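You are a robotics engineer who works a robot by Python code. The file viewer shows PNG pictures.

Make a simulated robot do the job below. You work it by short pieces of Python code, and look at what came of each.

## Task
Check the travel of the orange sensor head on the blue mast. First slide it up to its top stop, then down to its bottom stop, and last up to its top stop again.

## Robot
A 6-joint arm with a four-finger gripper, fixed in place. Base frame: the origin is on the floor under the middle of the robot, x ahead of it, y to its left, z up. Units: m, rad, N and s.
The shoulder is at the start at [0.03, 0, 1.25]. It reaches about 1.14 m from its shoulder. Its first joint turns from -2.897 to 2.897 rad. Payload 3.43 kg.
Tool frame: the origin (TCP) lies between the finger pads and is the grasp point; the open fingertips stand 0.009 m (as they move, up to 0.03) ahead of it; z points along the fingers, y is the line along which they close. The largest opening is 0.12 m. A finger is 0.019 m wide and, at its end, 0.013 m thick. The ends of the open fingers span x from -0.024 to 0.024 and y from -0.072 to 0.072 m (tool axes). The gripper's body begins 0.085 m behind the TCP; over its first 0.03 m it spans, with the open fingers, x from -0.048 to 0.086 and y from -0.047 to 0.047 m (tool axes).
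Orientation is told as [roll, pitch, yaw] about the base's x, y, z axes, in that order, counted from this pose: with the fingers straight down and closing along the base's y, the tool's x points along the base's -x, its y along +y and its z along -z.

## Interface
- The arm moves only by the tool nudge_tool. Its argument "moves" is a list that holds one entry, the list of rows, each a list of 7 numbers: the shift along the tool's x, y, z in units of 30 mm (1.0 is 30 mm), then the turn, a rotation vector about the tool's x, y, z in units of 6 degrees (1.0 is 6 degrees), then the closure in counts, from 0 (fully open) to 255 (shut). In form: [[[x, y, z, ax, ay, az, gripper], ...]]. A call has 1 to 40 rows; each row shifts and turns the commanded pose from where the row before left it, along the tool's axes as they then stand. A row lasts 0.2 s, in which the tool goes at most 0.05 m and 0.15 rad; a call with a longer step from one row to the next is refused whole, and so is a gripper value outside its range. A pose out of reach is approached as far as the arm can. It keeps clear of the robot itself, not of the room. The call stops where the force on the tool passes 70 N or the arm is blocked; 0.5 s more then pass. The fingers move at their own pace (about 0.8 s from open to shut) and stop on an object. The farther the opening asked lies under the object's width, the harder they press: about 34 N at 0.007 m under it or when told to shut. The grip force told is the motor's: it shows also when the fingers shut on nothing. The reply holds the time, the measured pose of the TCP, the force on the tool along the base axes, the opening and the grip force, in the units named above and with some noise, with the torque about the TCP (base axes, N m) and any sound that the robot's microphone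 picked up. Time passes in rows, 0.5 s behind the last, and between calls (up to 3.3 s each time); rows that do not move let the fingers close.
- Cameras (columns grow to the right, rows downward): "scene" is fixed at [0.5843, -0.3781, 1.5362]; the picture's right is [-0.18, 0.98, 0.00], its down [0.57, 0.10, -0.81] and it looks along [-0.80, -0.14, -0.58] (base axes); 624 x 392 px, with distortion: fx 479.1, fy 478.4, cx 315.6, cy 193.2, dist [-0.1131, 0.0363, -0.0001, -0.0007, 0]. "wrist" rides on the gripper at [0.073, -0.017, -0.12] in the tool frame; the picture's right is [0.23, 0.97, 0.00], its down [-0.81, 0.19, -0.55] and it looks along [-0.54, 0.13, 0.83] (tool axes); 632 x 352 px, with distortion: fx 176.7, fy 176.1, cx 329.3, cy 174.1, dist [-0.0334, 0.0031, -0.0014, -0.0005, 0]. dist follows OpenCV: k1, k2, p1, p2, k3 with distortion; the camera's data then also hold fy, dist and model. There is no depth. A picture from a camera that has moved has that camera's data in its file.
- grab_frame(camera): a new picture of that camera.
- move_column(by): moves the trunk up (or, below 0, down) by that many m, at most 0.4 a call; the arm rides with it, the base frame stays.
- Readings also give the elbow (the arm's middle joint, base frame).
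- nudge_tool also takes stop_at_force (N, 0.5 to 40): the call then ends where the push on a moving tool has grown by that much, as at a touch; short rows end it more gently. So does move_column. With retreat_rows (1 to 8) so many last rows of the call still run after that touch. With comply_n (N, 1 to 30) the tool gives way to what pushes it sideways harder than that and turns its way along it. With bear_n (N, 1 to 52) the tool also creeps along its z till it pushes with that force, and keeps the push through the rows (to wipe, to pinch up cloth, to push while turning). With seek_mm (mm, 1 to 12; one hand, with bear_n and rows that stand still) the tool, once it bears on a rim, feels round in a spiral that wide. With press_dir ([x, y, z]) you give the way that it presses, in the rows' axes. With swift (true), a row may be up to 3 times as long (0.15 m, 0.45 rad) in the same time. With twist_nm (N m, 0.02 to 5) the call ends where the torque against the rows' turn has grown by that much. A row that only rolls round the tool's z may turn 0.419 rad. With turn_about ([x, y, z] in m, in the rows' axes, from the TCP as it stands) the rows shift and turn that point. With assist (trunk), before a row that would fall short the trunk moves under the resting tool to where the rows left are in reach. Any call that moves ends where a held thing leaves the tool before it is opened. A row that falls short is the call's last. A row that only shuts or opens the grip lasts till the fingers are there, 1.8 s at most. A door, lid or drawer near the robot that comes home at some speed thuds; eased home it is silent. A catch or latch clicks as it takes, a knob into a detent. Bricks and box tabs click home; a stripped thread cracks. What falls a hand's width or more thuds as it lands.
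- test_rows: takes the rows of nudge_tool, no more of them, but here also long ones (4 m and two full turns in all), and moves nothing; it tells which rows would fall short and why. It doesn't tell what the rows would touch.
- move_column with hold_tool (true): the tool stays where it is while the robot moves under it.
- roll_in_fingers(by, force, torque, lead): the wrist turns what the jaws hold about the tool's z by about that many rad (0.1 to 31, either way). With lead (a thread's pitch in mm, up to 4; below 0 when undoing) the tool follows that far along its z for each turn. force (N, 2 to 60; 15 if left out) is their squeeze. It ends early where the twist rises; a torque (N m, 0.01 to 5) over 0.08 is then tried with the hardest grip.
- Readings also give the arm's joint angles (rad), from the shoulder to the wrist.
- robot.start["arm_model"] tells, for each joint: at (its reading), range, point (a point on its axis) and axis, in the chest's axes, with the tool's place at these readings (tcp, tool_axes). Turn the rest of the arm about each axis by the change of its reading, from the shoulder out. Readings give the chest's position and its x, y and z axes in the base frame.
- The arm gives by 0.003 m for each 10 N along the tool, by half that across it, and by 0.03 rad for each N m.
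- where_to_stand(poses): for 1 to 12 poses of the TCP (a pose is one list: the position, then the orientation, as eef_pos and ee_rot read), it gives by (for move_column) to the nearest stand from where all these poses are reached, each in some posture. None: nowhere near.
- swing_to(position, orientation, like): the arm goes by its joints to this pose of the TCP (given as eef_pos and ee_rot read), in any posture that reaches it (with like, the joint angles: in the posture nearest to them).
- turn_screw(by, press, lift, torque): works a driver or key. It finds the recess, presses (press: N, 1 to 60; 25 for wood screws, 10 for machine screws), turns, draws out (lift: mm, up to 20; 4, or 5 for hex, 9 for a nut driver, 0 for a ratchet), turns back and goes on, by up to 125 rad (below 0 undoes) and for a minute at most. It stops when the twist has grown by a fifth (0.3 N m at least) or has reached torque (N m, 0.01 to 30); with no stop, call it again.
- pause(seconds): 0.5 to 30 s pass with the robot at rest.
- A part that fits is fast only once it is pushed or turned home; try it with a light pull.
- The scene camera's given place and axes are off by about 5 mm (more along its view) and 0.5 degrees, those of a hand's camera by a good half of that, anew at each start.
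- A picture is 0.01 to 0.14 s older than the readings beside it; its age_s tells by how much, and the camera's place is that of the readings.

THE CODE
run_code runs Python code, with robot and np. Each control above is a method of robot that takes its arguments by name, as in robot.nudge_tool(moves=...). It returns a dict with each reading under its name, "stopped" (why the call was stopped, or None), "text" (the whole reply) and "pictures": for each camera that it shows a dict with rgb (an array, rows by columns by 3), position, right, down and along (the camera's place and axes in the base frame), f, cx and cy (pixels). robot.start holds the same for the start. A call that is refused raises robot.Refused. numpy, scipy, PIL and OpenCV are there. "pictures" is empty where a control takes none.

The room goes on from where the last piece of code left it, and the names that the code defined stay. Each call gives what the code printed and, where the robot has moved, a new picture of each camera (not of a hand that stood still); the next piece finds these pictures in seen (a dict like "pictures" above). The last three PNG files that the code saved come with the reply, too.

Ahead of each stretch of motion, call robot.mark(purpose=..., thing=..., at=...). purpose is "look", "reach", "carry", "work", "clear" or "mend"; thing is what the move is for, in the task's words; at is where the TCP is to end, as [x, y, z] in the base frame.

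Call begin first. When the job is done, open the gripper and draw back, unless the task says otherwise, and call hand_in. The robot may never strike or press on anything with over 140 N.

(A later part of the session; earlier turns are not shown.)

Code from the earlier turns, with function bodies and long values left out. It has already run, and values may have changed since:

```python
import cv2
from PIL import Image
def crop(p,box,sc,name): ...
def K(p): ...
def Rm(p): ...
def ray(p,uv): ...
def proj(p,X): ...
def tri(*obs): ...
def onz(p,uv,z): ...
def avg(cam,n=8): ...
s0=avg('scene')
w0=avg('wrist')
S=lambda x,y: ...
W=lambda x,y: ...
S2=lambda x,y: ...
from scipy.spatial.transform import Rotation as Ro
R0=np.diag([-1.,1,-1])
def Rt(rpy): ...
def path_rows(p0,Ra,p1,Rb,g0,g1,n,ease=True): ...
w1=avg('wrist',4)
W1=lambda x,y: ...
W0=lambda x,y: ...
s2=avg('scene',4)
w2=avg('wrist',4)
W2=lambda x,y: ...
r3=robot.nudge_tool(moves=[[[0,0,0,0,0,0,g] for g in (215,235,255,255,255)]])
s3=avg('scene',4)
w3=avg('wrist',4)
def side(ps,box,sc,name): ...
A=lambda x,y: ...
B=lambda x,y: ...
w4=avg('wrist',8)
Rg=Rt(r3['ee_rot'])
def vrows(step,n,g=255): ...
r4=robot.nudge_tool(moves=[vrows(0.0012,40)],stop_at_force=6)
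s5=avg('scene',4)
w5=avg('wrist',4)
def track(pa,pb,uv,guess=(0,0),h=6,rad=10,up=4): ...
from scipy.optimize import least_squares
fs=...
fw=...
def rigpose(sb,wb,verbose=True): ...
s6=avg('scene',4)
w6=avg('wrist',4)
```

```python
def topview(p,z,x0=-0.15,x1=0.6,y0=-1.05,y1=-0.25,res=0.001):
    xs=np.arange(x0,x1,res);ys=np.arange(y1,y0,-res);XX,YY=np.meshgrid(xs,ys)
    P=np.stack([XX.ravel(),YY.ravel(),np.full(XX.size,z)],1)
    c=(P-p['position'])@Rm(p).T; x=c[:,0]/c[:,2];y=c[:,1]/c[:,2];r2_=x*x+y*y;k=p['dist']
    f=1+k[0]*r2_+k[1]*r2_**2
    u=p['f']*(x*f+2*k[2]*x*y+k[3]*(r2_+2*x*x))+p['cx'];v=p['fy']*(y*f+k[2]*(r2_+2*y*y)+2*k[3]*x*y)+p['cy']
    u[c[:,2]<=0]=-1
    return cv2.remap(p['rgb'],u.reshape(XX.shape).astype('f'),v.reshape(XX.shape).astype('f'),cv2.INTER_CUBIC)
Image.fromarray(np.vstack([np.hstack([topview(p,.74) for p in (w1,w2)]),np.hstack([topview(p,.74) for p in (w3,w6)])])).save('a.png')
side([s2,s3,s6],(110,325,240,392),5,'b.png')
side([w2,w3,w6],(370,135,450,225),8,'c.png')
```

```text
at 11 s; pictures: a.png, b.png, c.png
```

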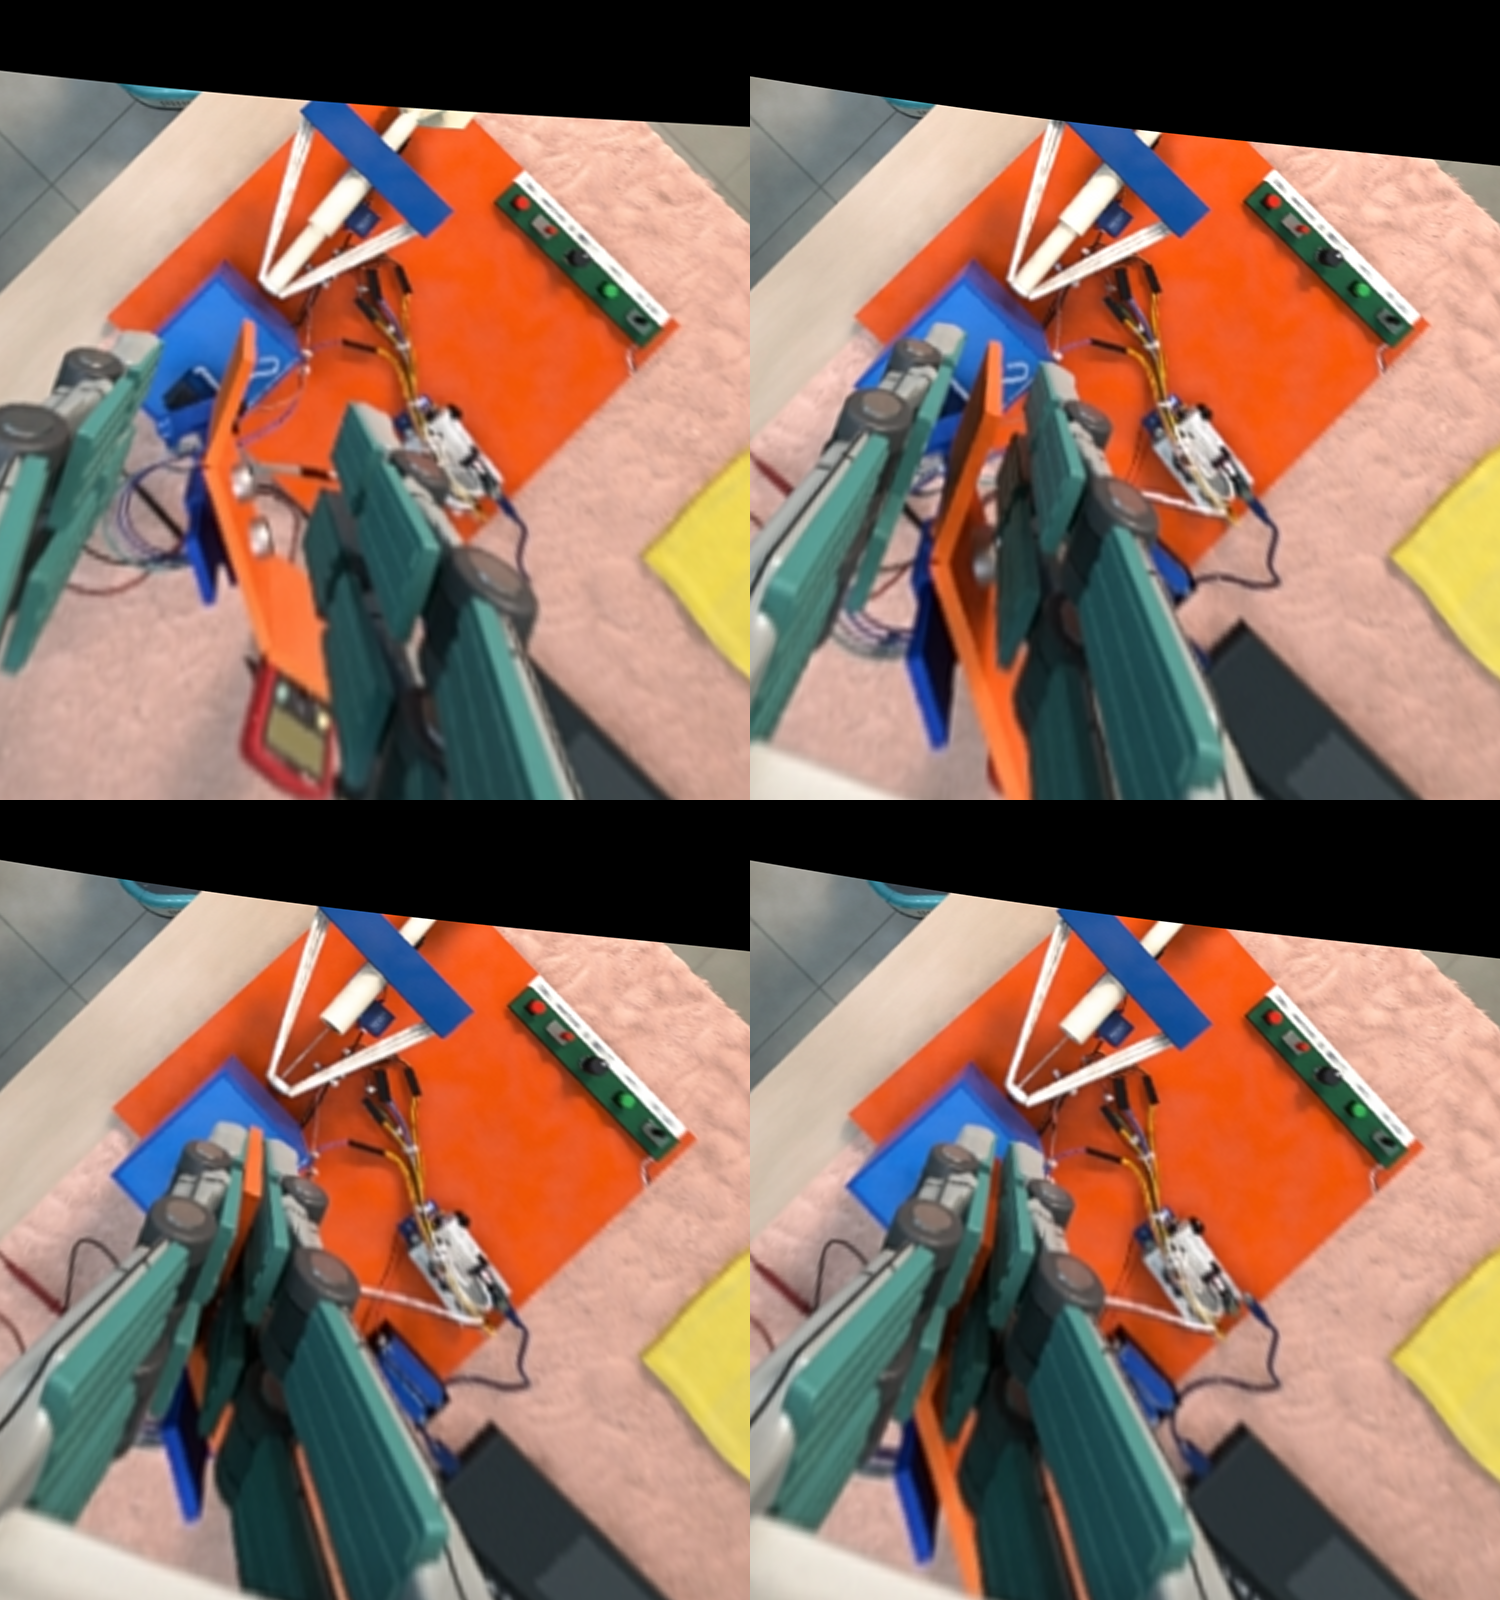

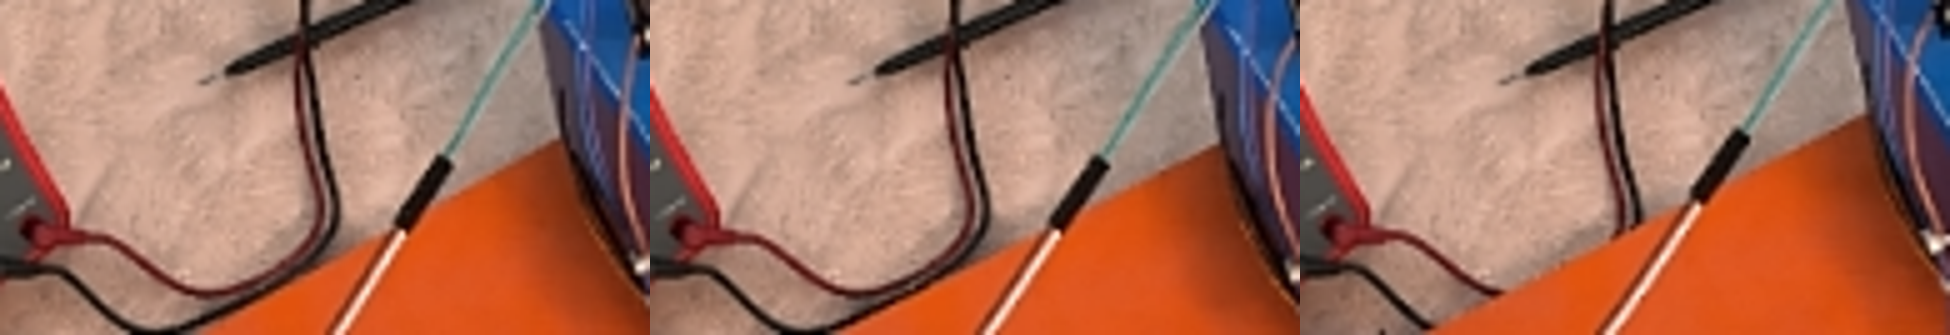

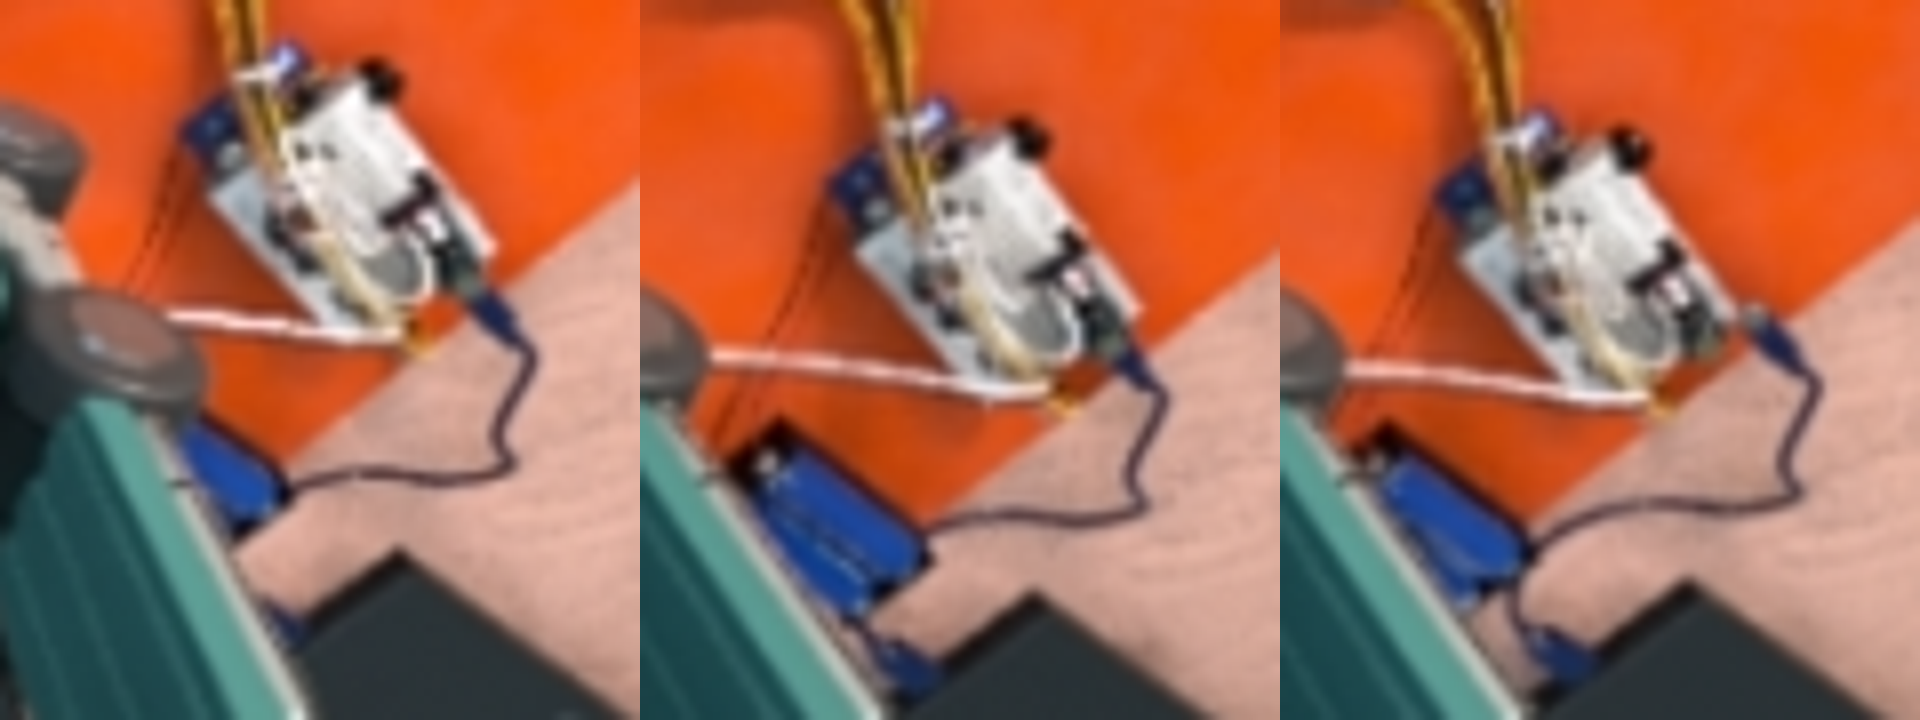

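```python
robot.mark(purpose='mend',thing='orange sensor head',at=list(r4['eef_pos']))
r5=robot.nudge_tool(moves=[[[0,0,0,0,0,0,g] for g in (225,195,195)]]); print(r5['text'])
s7=avg('scene',4);w7=avg('wrist',4);rigpose(s7,w7)
side([s2,s6,s7],(130,220,320,392),3,'a.png')
side([w2,w7],(260,0,450,260),4,'b.png')
side([s2,s6,s7],(210,245,265,300),10,'c.png')
```

```text
clock: 12.8
eef_pos: [0.0975, -0.5199, 1.0327]
ee_rot: [-0.006, 0.035, -1.935]
wrist_force: [-0.3, -0.3, 0.4]
mean force: [-0.2, 0.55, -0.1]
wrist_torque: [0.02, -0.01, 0.0]
gripper_width: 0.0279
grip_force: 0.0
joint angles: [1.449, 0.567, 0.0, 2.573, 0.012, 1.604, 0.487]
elbow: [0.0569, -0.2211, 1.598]
joints allow a turn about the tool's z of: [2.443, -3.491]
trunk travel left (down, up): [-0.237, 0.303]
chest position: [0.0016, -0.0016, 1.2497]
chest axes: [[1.0, 0.0, -0.0006], [0.0, 1.0, 0.002], [0.0006, -0.002, 1.0]]
stops so far: 1, the hardest at 102 N
17 shift mm [-5.  -0.8  3.2] rot deg [-0.71  0.12 -2.64] res [0.7, 0.0, 0.1, 0.4, 0.0, 1.4, 0.5, 0.1, 0.0, 0.3, 0.1, 0.2, 0.2, 0.1, 0.1, 0.2, 0.3, 0.1, 2.6, 4.4, 0.1, 0.3, 0.2, 0.2, 2.8, 4.4, 0.4, 0.1, 0.2, 0.2, 0.3, 0.1, 0.0, 0.0]
at 13 s; pictures: scene, wrist, a.png, b.png, c.png
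```

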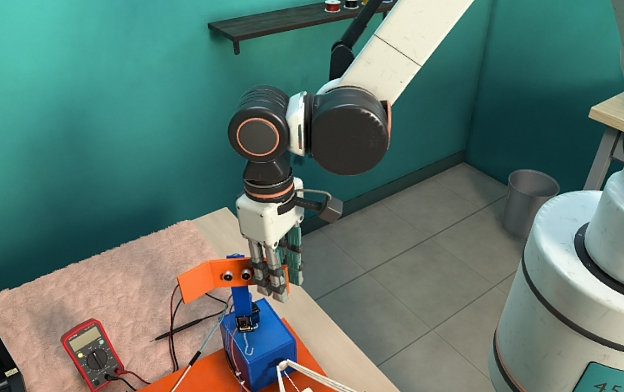

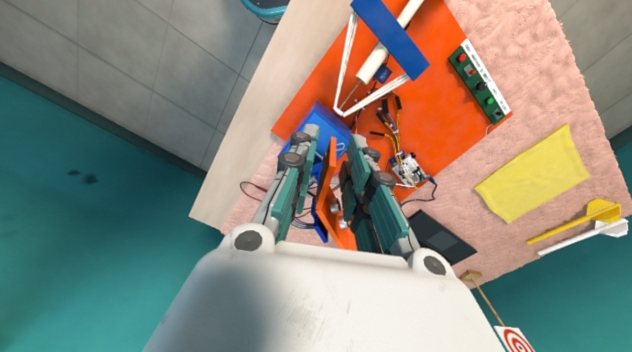

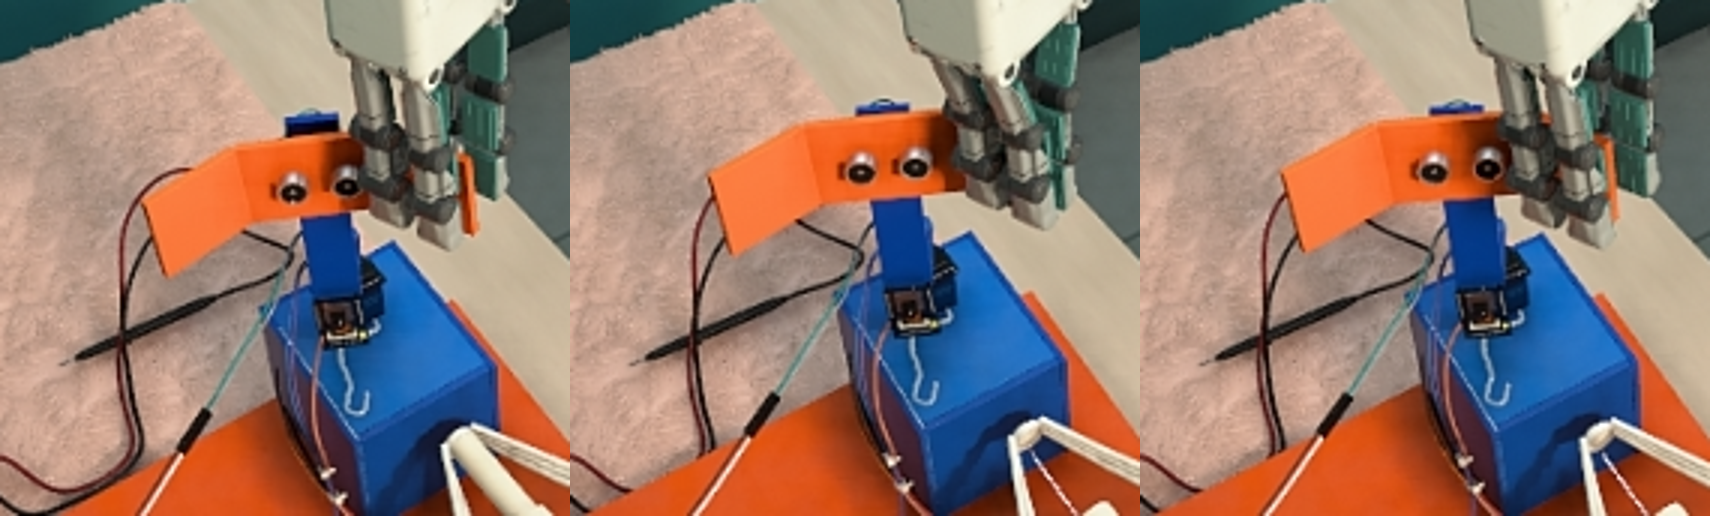

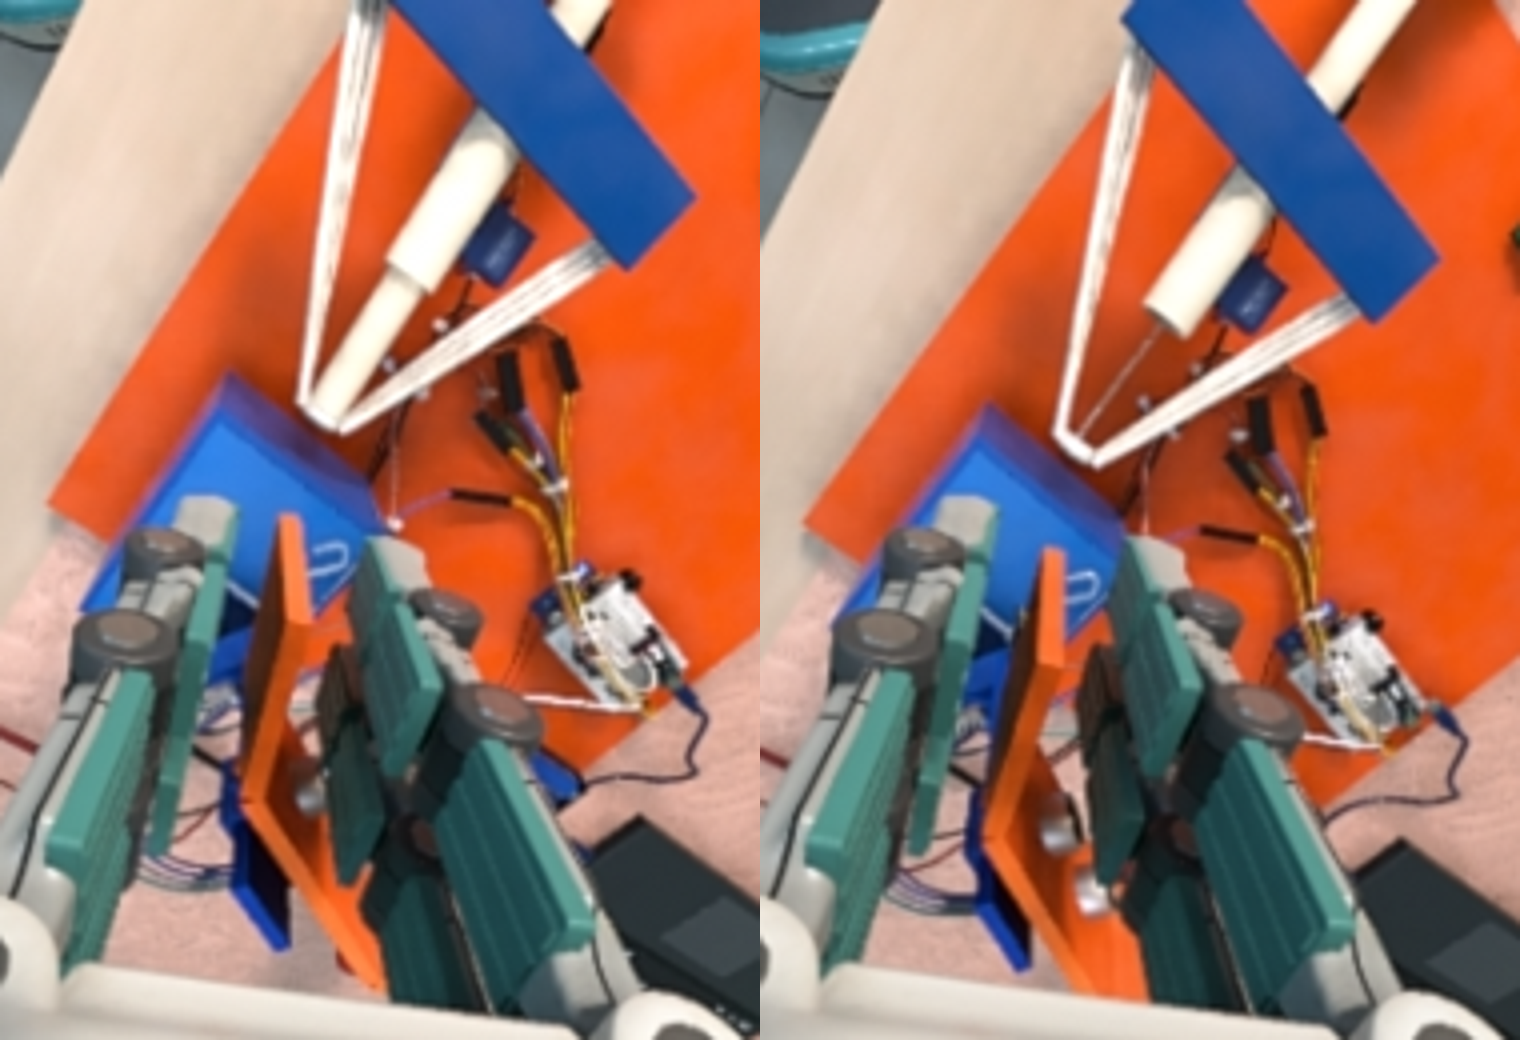

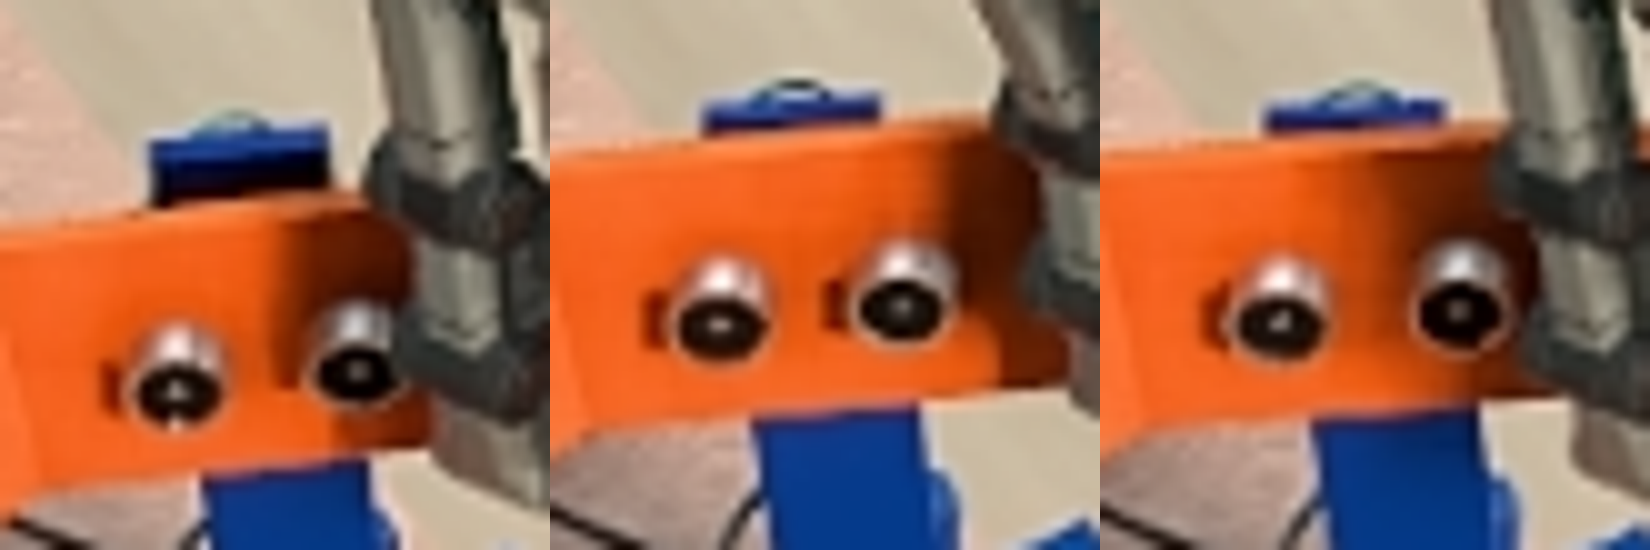

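```python
from scipy.special import comb
def bez_rows(pts,Ra,Rb,g0,g1,n,rot_span=(0,1),g_span=(0,1),show=False):
    pts=np.array(pts,float);k=len(pts)-1
    tt=np.linspace(0,1,400);C=sum(comb(k,i)*((1-tt)**(k-i)*tt**i)[:,None]*pts[i] for i in range(k+1))
    L=np.r_[0,np.cumsum(np.linalg.norm(np.diff(C,axis=0),axis=1))];L/=L[-1]
    rv=Ro.from_matrix(Ra.T@Rb).as_rotvec();rows=[];pp=pts[0];Rp=Ra
    e=lambda t,sp:(1-np.cos(np.pi*np.clip((t-sp[0])/(sp[1]-sp[0]),0,1)))/2
    for i in range(1,n+1):
        t=i/n;u=e(t,(0,1));p=np.array([np.interp(u,L,C[:,j]) for j in range(3)])
        R=Ra@Ro.from_rotvec(rv*e(t,rot_span)).as_matrix()
        rows.append([float(x) for x in [*(Rp.T@(p-pp)/0.03),*(Ro.from_matrix(Rp.T@R).as_rotvec()/np.radians(6)),round(g0+(g1-g0)*e(t,g_span))]])
        if show: print(i,p.round(3),R[:,2].round(2))
        pp,Rp=p,R
    return rows
p5=np.array(r5['eef_pos']);R5=Rt([0,0.031,-1.937])
P6=np.array([0.355,-0.26,1.04]);R6=Rt([0,0,np.radians(-131.8)])
rows=bez_rows([p5,p5+[0,0,0.06],p5+[0.01,0.03,0.11],[0.25,-0.36,1.10],P6],R5,R6,195,195,20,rot_span=(0.25,1),show=True)
print(robot.test_rows(moves=[rows])['text'])
```

```text
1 [ 0.098 -0.52   1.035] [ 0.01  0.03 -1.  ]
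2 [ 0.098 -0.52   1.043] [ 0.01  0.03 -1.  ]
3 [ 0.099 -0.518  1.055] [ 0.01  0.03 -1.  ]
4 [ 0.102 -0.513  1.071] [ 0.01  0.03 -1.  ]
5 [ 0.11  -0.502  1.088] [ 0.01  0.03 -1.  ]
6 [ 0.124 -0.485  1.099] [ 0.01  0.03 -1.  ]
7 [ 0.143 -0.465  1.105] [ 0.01  0.03 -1.  ]
8 [ 0.164 -0.444  1.106] [ 0.01  0.03 -1.  ]
9 [ 0.187 -0.421  1.104] [ 0.01  0.02 -1.  ]
10 [ 0.21  -0.398  1.1  ] [ 0.01  0.02 -1.  ]
11 [ 0.233 -0.376  1.093] [ 0.01  0.02 -1.  ]
12 [ 0.255 -0.354  1.086] [ 0.01  0.02 -1.  ]
13 [ 0.277 -0.334  1.078] [ 0.01  0.01 -1.  ]
14 [ 0.296 -0.316  1.07 ] [ 0.01  0.01 -1.  ]
15 [ 0.313 -0.299  1.062] [ 0.    0.01 -1.  ]
16 [ 0.328 -0.286  1.055] [ 0.  0. -1.]
17 [ 0.34  -0.275  1.048] [ 0.  0. -1.]
18 [ 0.348 -0.267  1.044] [ 0.  0. -1.]
19 [ 0.353 -0.262  1.041] [ 0.  0. -1.]
20 [ 0.355 -0.26   1.04 ] [-0. -0. -1.]
every row is in reach
at 13 s; pictures: scene, wrist
```

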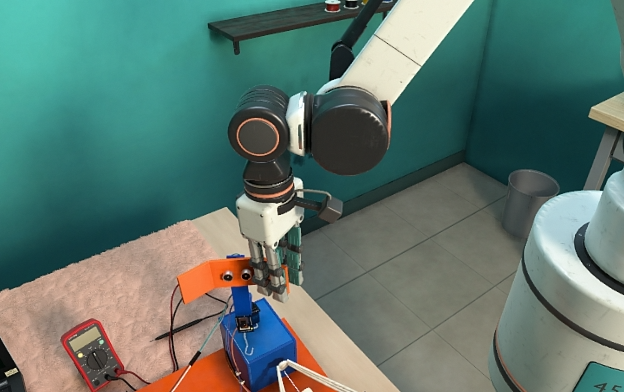

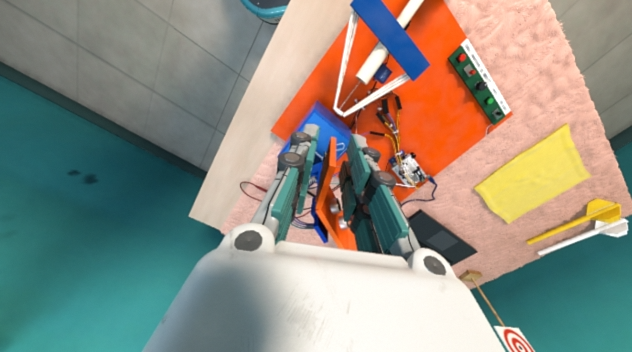

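```python
robot.mark(purpose='mend',thing='white dart',at=P6.tolist())
r6=robot.nudge_tool(moves=[rows]); print(r6['text'])
s8=avg('scene',6);w8=avg('wrist',6)
crop(w8,(240,30,440,250),5,'a.png')
side([s0,s8],(170,240,310,360),6,'b.png')
```

```text
clock: 17.3
eef_pos: [0.3544, -0.2583, 1.0441]
ee_rot: [-0.005, 0.001, -2.293]
wrist_force: [-0.1, -0.1, 0.4]
wrist_torque: [0.0, 0.02, -0.02]
gripper_width: 0.0279
grip_force: 0.0
joint angles: [0.677, 0.379, 0.0, 2.712, 0.002, 1.576, 1.616]
elbow: [0.1502, -0.0946, 1.6363]
joints allow a turn about the tool's z of: [1.396, -4.538]
trunk travel left (down, up): [-0.237, 0.303]
chest position: [0.0018, -0.0012, 1.2494]
chest axes: [[1.0, 0.0, -0.0018], [0.0, 1.0, 0.0006], [0.0018, -0.0006, 1.0]]
stops so far: 1, the hardest at 102 N
at 17 s; pictures: scene, wrist, a.png, b.png
```

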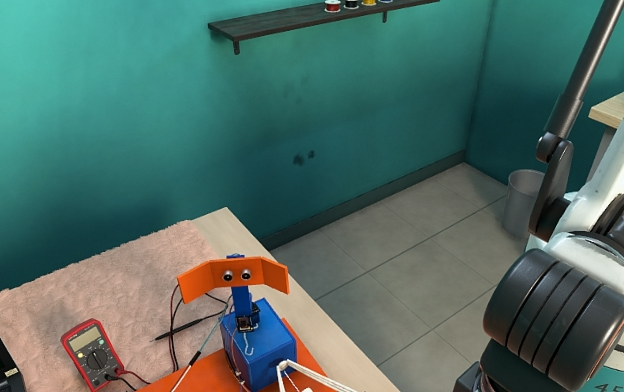

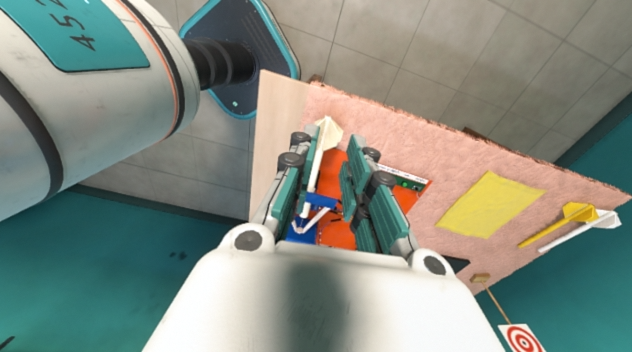

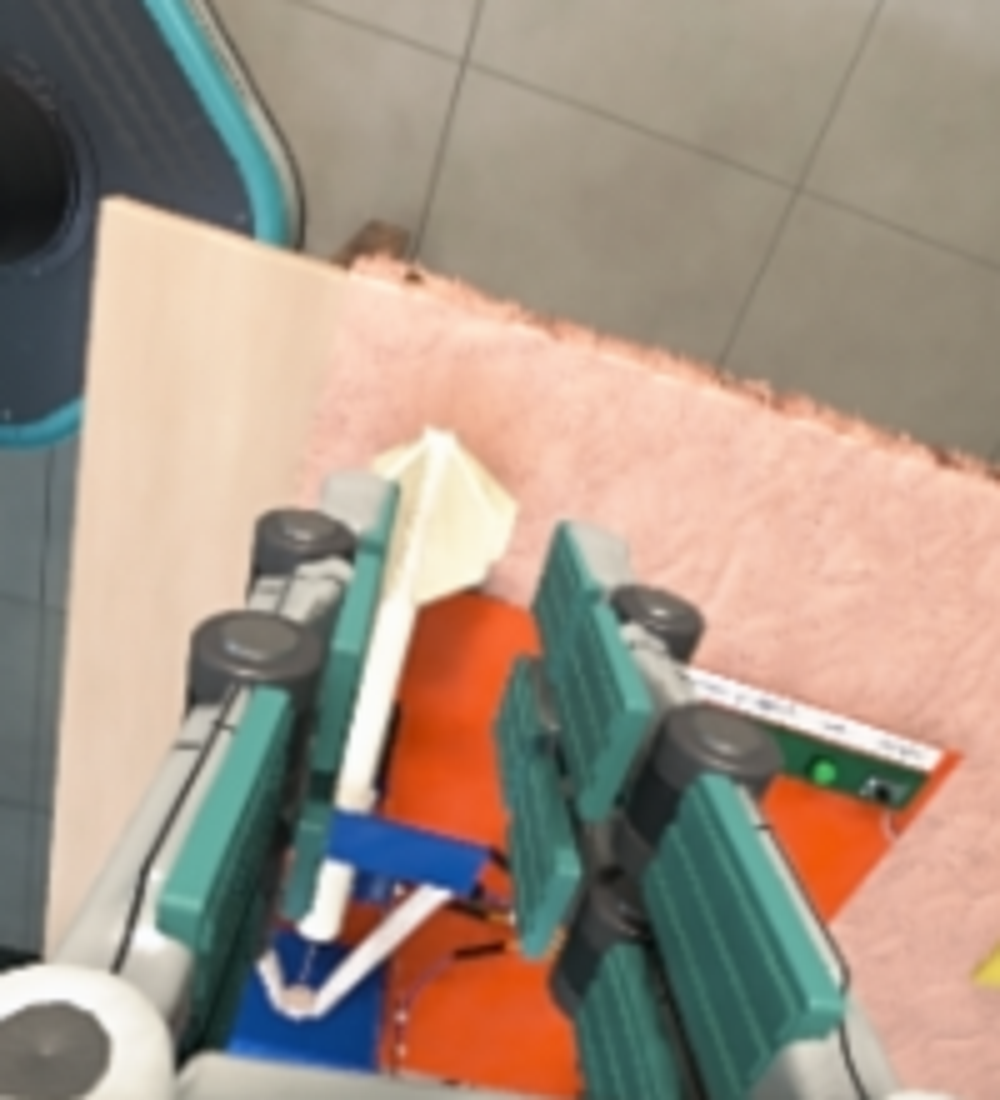

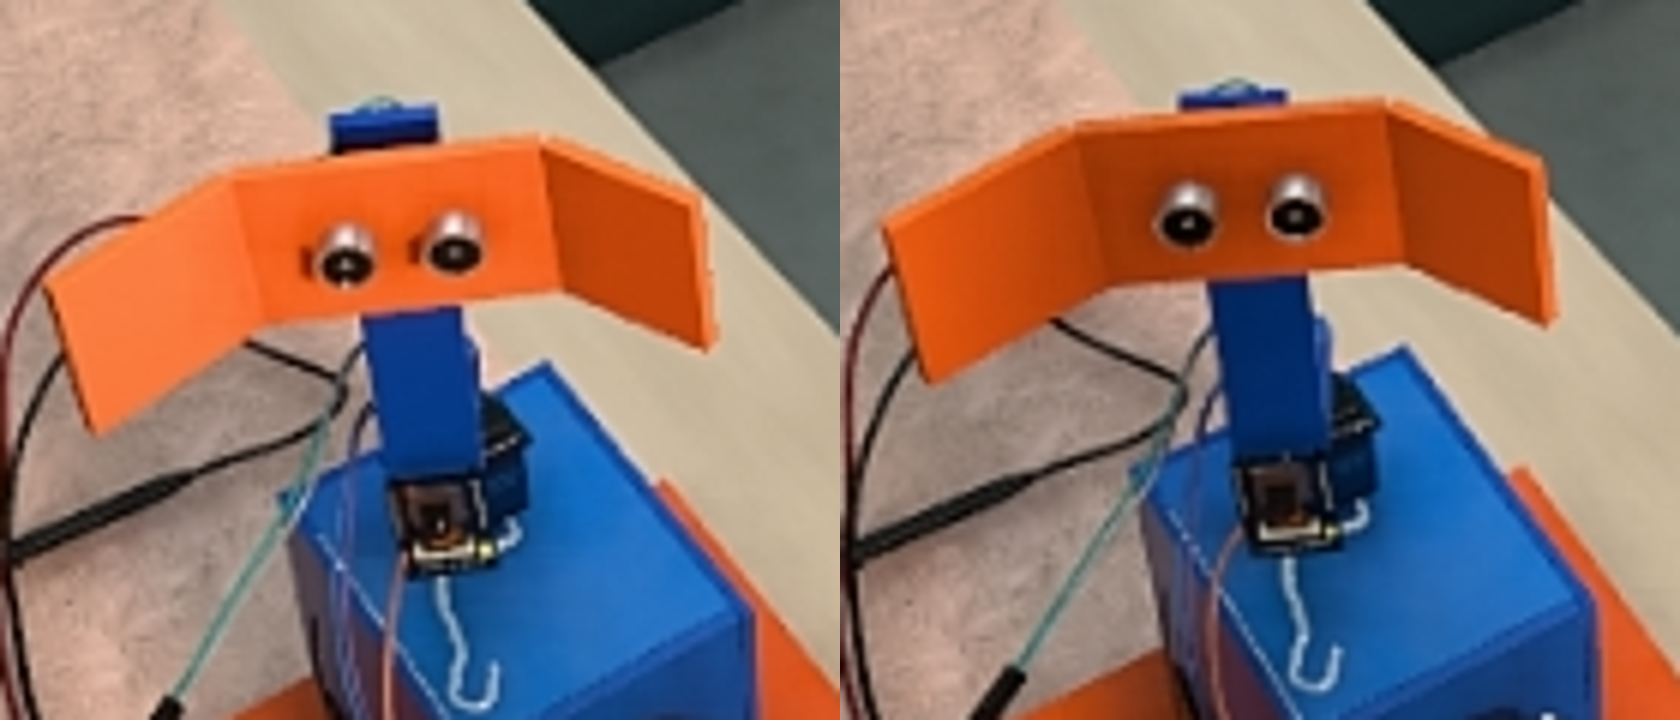

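```python
W8=lambda x,y:(240+(x+.5)/5-.5,30+(y+.5)/5-.5)
W7=lambda x,y:(260+(x-760+.5)/4-.5,(y+.5)/4-.5)
W00=lambda x,y:(255+(x+.5)/12-.5,150+(y+.5)/12-.5)
print('cup',tri((w8,W8(298,1002)),(w7,W7(1076,447))))
print('tube end',tri((w8,W8(318,932)),(w7,W7(1164,320))))
print('bar c1',tri((w8,W8(489,851)),(w7,W7(1439,258))))
print('bar c2',tri((w8,W8(475,895)),(w7,W7(1373,324))))
print('plate R',tri((w8,W8(962,753)),(w7,(512.3,113.5))))
for z in (0.79,0.80,0.81,0.82,0.83):
    print(z,'tail now',onz(w8,W8(440,432),z),'fin front',onz(w8,W8(397,605),z),'tube far',onz(w8,W8(357,795),z),'| tail before',onz(w0,W00(800,690),z),'fin front',onz(w0,W00(630,578),z),onz(w1,A(412,30),z))
# spare darts
for a,b in [((519,246.5),(596,205.5)),((538.5,251),(614,213))]:
    print(np.linalg.norm(onz(w8,a,.75)-onz(w8,b,.77)))
crop(w8,(300,105,355,200),11,'a.png')
```

```text
cup (array([ 0.1139, -0.52  ,  0.829 ]), [array([0.3, 0.1]), array([-0.4, -0.4])])
tube end (array([ 0.1557, -0.475 ,  0.8295]), [array([ 0., -0.]), array([-0., -0.])])
bar c1 (array([ 0.2646, -0.4655,  0.8308]), [array([0.3, 0.2]), array([-0.4, -0.4])])
bar c2 (array([ 0.2428, -0.4882,  0.8295]), [array([-0.5, -0.3]), array([0.6, 0.6])])
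plate R (array([ 0.5097, -0.5897,  0.7531]), [array([0.3, 0.2]), array([-0.3, -0.2])])
0.79 tail now [ 0.3352 -0.2804  0.79  ] fin front [ 0.2795 -0.3412  0.79  ] tube far [ 0.2042 -0.4289  0.79  ] | tail before [ 0.2919 -0.3162  0.79  ] fin front [ 0.2559 -0.3793  0.79  ] [ 0.2429 -0.3752  0.79  ]
0.8 tail now [ 0.3366 -0.2781  0.8   ] fin front [ 0.2824 -0.3373  0.8   ] tube far [ 0.2091 -0.4226  0.8   ] | tail before [ 0.2823 -0.3178  0.8   ] fin front [ 0.247  -0.3798  0.8   ] [ 0.2397 -0.3769  0.8   ]
0.81 tail now [ 0.338  -0.2758  0.81  ] fin front [ 0.2853 -0.3334  0.81  ] tube far [ 0.2141 -0.4164  0.81  ] | tail before [ 0.2727 -0.3195  0.81  ] fin front [ 0.2381 -0.3802  0.81  ] [ 0.2365 -0.3785  0.81  ]
0.82 tail now [ 0.3395 -0.2735  0.82  ] fin front [ 0.2882 -0.3295  0.82  ] tube far [ 0.219  -0.4101  0.82  ] | tail before [ 0.2631 -0.3211  0.82  ] fin front [ 0.2292 -0.3806  0.82  ] [ 0.2333 -0.3802  0.82  ]
0.83 tail now [ 0.3409 -0.2712  0.83  ] fin front [ 0.2911 -0.3255  0.83  ] tube far [ 0.2239 -0.4038  0.83  ] | tail before [ 0.2535 -0.3228  0.83  ] fin front [ 0.2203 -0.3811  0.83  ] [ 0.2301 -0.3819  0.83  ]
0.2625518044120055
0.25823448646530545
at 17 s; pictures: a.png
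```

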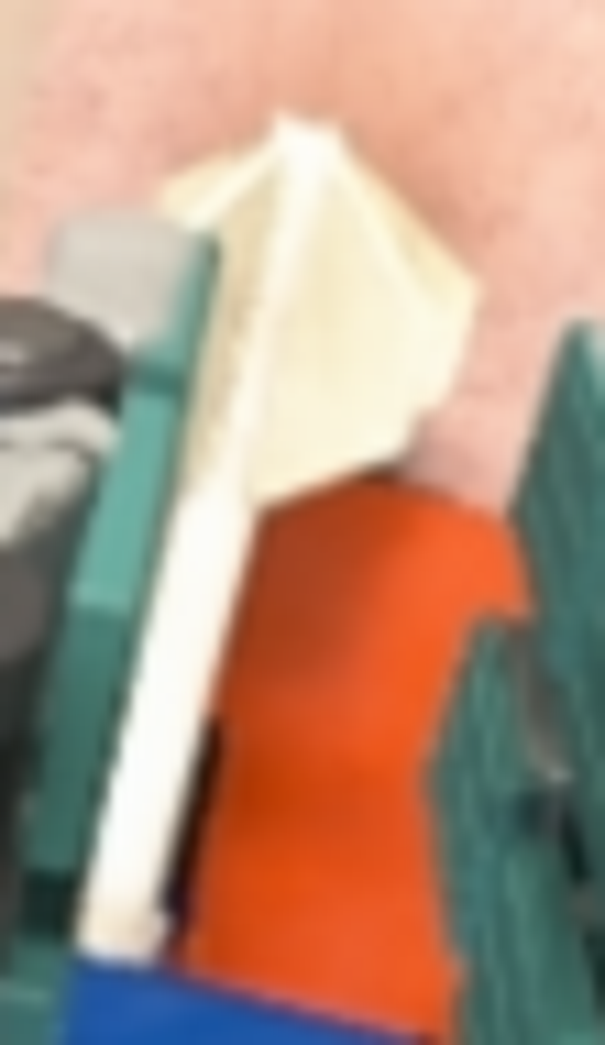

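```python
def rpy(R): return Ro.from_matrix(R@R0.T).as_euler('xyz')
S8=lambda x,y:(170+(x-840+.5)/6-.5,240+(y+.5)/6-.5)
tipT,e=tri((s8,S8(1537,162)),(w7,W7(1050,666)));print(tipT,e)
tipB,e=tri((s8,S8(1553,322)),(w7,W7(1054,549)));print(tipB,e)
rootT,e=tri((s8,S8(1387,105)),(w7,W7(997,838)));print(rootT,e)
d=tipT-rootT;d[2]=0;d/=np.linalg.norm(d);n=np.array([d[1],-d[0],0]);print(d,n)
RH=np.column_stack([d,np.cross(-n,d),-n]);print(RH,rpy(RH))
c=(tipT+rootT)/2
dart=[[0.368,-0.2435,0.82,0,0,-2.3],[0.31,-0.307,0.82,0,0,-2.3]]
hp=[[*(c+n*k)[:2],z,*rpy(RH)] for k in (0.015,0.08) for z in (0.95,1.06)]
hp=[[float(v) for v in p] for p in hp]
for ps in (dart,hp,dart+hp): print(robot.where_to_stand(poses=ps)['text'])
```

```text
[ 0.1008 -0.5089  1.0477] [array([-0.7, -0.5]), array([ 0.3, -1.8])]
[ 0.1028 -0.5069  0.9936] [array([-0.9, -0.4]), array([ 0. , -1.7])]
[ 0.0847 -0.5504  1.0445] [array([-0.3, -0.5]), array([ 0.4, -1. ])]
[0.36168727 0.93229948 0.        ] [ 0.93229948 -0.36168727  0.        ]
[[ 0.36168727  0.         -0.93229948]
 [ 0.93229948  0.          0.36168727]
 [ 0.         -1.         -0.        ]] [-1.57079633  0.         -1.94087338]
by: -0.2
by: None
by: None
at 17 s; pictures: scene, wrist
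```

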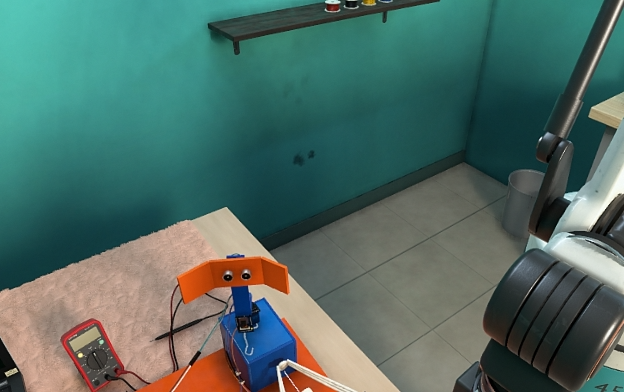

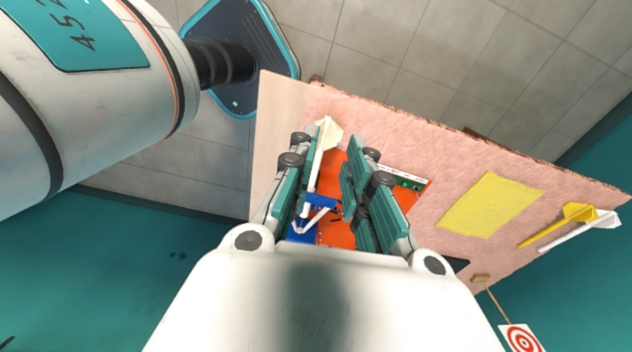

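```python
def Rlevel(az,tilt=0,ydown=True):
    z=np.array([np.cos(az)*np.cos(tilt),np.sin(az)*np.cos(tilt),-np.sin(tilt)])
    x=np.array([np.sin(az),-np.cos(az),0])*(1 if ydown else -1)
    return np.column_stack([x,np.cross(z,x),z])
g=tipT-d*0.015
for az in (175,185,195,205,215,225,240,260,300,320,340,355,370):
    R=Rlevel(np.radians(az),0,az<270)
    hp=[[float(v) for v in [*(g-R[:,2]*k)[:2],z,*rpy(R)]] for k,z in ((0.015,0.95),(0.015,1.06),(0.07,1.02),(0.07,1.06))]
    print(az,R[:,0].round(2),robot.where_to_stand(poses=hp)['text'],'|',robot.where_to_stand(poses=hp+dart)['text'])
```

```text
175 [0.09 1.   0.  ] by: None | by: None
185 [-0.09  1.    0.  ] by: None | by: None
195 [-0.26  0.97  0.  ] by: -0.2 | by: -0.2
205 [-0.42  0.91  0.  ] by: -0.2 | by: -0.2
215 [-0.57  0.82  0.  ] by: None | by: None
225 [-0.71  0.71  0.  ] by: None | by: None
240 [-0.87  0.5   0.  ] by: None | by: None
260 [-0.98  0.17  0.  ] by: None | by: None
300 [ 0.87  0.5  -0.  ] by: None | by: None
320 [ 0.64  0.77 -0.  ] by: None | by: None
340 [ 0.34  0.94 -0.  ] by: None | by: None
355 [ 0.09  1.   -0.  ] by: -0.2 | by: -0.2
370 [-0.17  0.98 -0.  ] by: None | by: None
at 17 s; pictures: scene, wrist
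```

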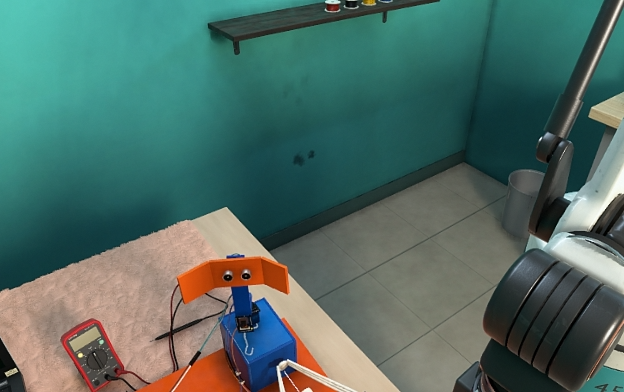

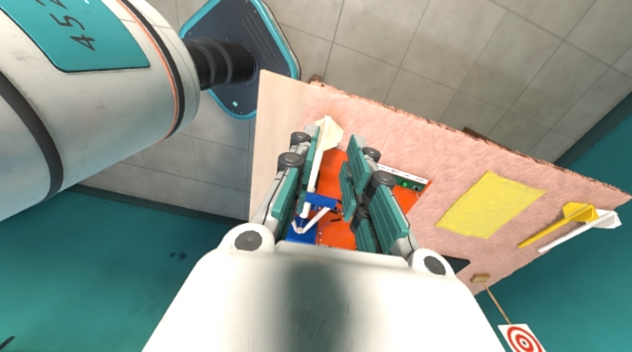

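```python
u=np.array([0.676,0.737,0]);u/=np.linalg.norm(u)
p6=np.array(r6['eef_pos']);R6m=Rt([0,0,-2.297])
P7=np.array([0.338,-0.276,p6[2]])+u*0.048
robot.mark(purpose='mend',thing='white dart',at=(P7-[0,0,0.2]).round(4).tolist())
r7=robot.nudge_tool(moves=[path_rows(p6,R6m,P7,R6m,195,195,4)])
r7=robot.move_column(by=-0.2);print(r7['text'])
s9=avg('scene',4);w9=avg('wrist',6)
crop(w9,(240,90,440,290),5,'a.png')
```

```text
clock: 21.4
eef_pos: [0.3696, -0.2403, 0.8433]
ee_rot: [-0.005, 0.001, -2.293]
wrist_force: [-0.2, 0.0, -0.4]
wrist_torque: [-0.01, 0.02, -0.02]
gripper_width: 0.0279
grip_force: 0.1
joint angles: [0.618, 0.377, 0.0, 2.704, 0.003, 1.576, 1.676]
elbow: [0.1557, -0.0888, 1.4363]
trunk travel left (down, up): [-0.037, 0.503]
chest position: [0.0018, 0.0, 1.0481]
chest axes: [[1.0, 0.0, -0.0019], [0.0, 1.0, 0.0005], [0.0019, -0.0005, 1.0]]
stops so far: 1, the hardest at 102 N
at 21 s; pictures: scene, wrist, a.png
```

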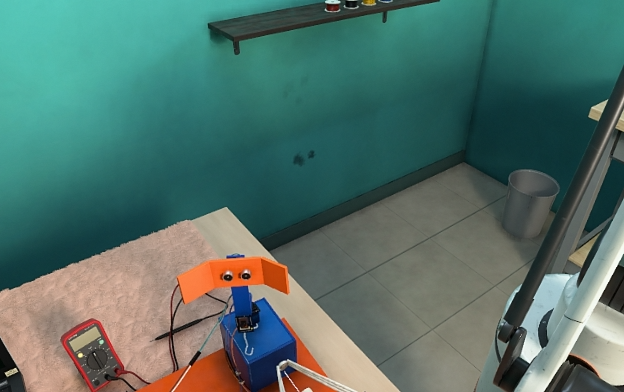

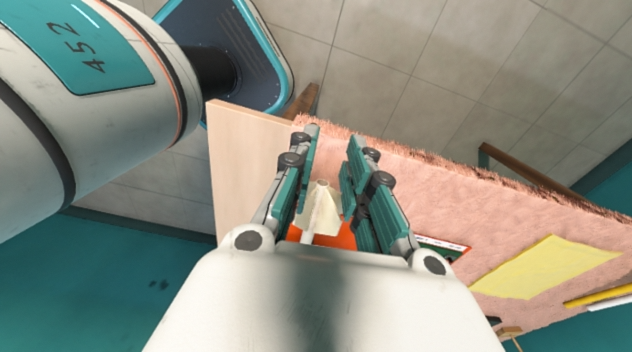

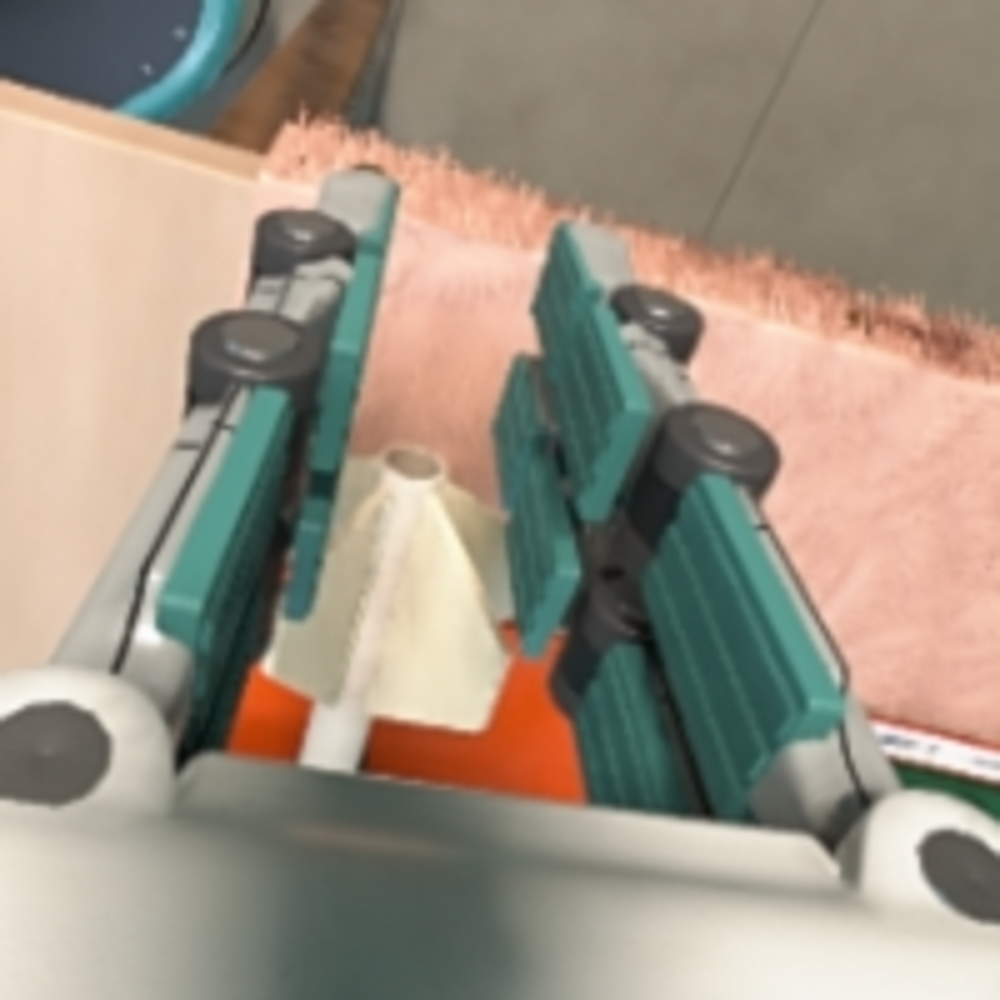

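```python
tail,e=tri((w8,(300+310/11-.5,105+125/11-.5)),(w9,W2(413,464)));print(tail,e)
p7=np.array(r7['eef_pos']);R7=Rt(r7['ee_rot']);print(R7.T@(tail-p7))
cup=np.array([0.114,-0.520,0.827]);print(np.linalg.norm(tail-cup),(tail-cup)/np.linalg.norm(tail-cup))
X=onz(w9,W2(332,760),0.81);print(X,R7.T@(X-p7),R7.T@(cup-p7))
```

```text
[ 0.3375 -0.2802  0.794 ] [array([0.8, 0.1]), array([-1.5, -0.1])]
[-0.05120765  0.00253544  0.04923676]
0.32946212225383364 [ 0.67837844  0.72785302 -0.10016326]
[ 0.2742 -0.351   0.81  ] [-0.14616026  0.00175939  0.03314547] [-0.37885101 -0.00681715  0.01595544]
at 21 s; pictures: none, as the robot has not moved
```

```python
ax=(tail-cup)/np.linalg.norm(tail-cup)
P8=p7+R6m@np.array([-0.014,0.002,0.034])
P9=P8-ax*(0.013+0.064)
robot.mark(purpose='mend',thing='white dart',at=P9.round(4).tolist())
ra=robot.nudge_tool(moves=[path_rows(p7,R6m,P8,R6m,195,255,6)]);print(ra['eef_pos'],ra['wrist_force'],ra['stopped'])
if not ra['stopped']:
    r8=robot.nudge_tool(moves=[path_rows(P8,R6m,P9,R6m,255,255,26)],stop_at_force=3);print(r8['text'])
s10=avg('scene',4);w10=avg('wrist',4)
crop(w10,(240,90,440,290),4,'a.png')
side([s0,s8,s10],(200,290,380,392),3,'b.png')
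```

```text
[0.3616, -0.2533, 0.8103] [0.5, 0.0, -0.5] None
clock: 28.3
eef_pos: [0.3109, -0.3084, 0.8168]
ee_rot: [-0.003, 0.008, -2.302]
wrist_force: [0.1, -0.4, 0.1]
wrist_torque: [0.03, -0.02, 0.05]
gripper_width: 0.0
grip_force: 25.9
joint angles: [0.84, 0.463, 0.0, 2.794, 0.009, 1.576, 1.461]
elbow: [0.1544, -0.1401, 1.4211]
joints allow a turn about the tool's z of: [1.396, -4.363]
trunk travel left (down, up): [-0.037, 0.503]
chest position: [0.0016, -0.0005, 1.0482]
chest axes: [[1.0, 0.0, -0.0017], [0.0, 1.0, 0.001], [0.0017, -0.001, 1.0]]
stops so far: 1, the hardest at 102 N
at 28 s; pictures: scene, wrist, a.png, b.png
```

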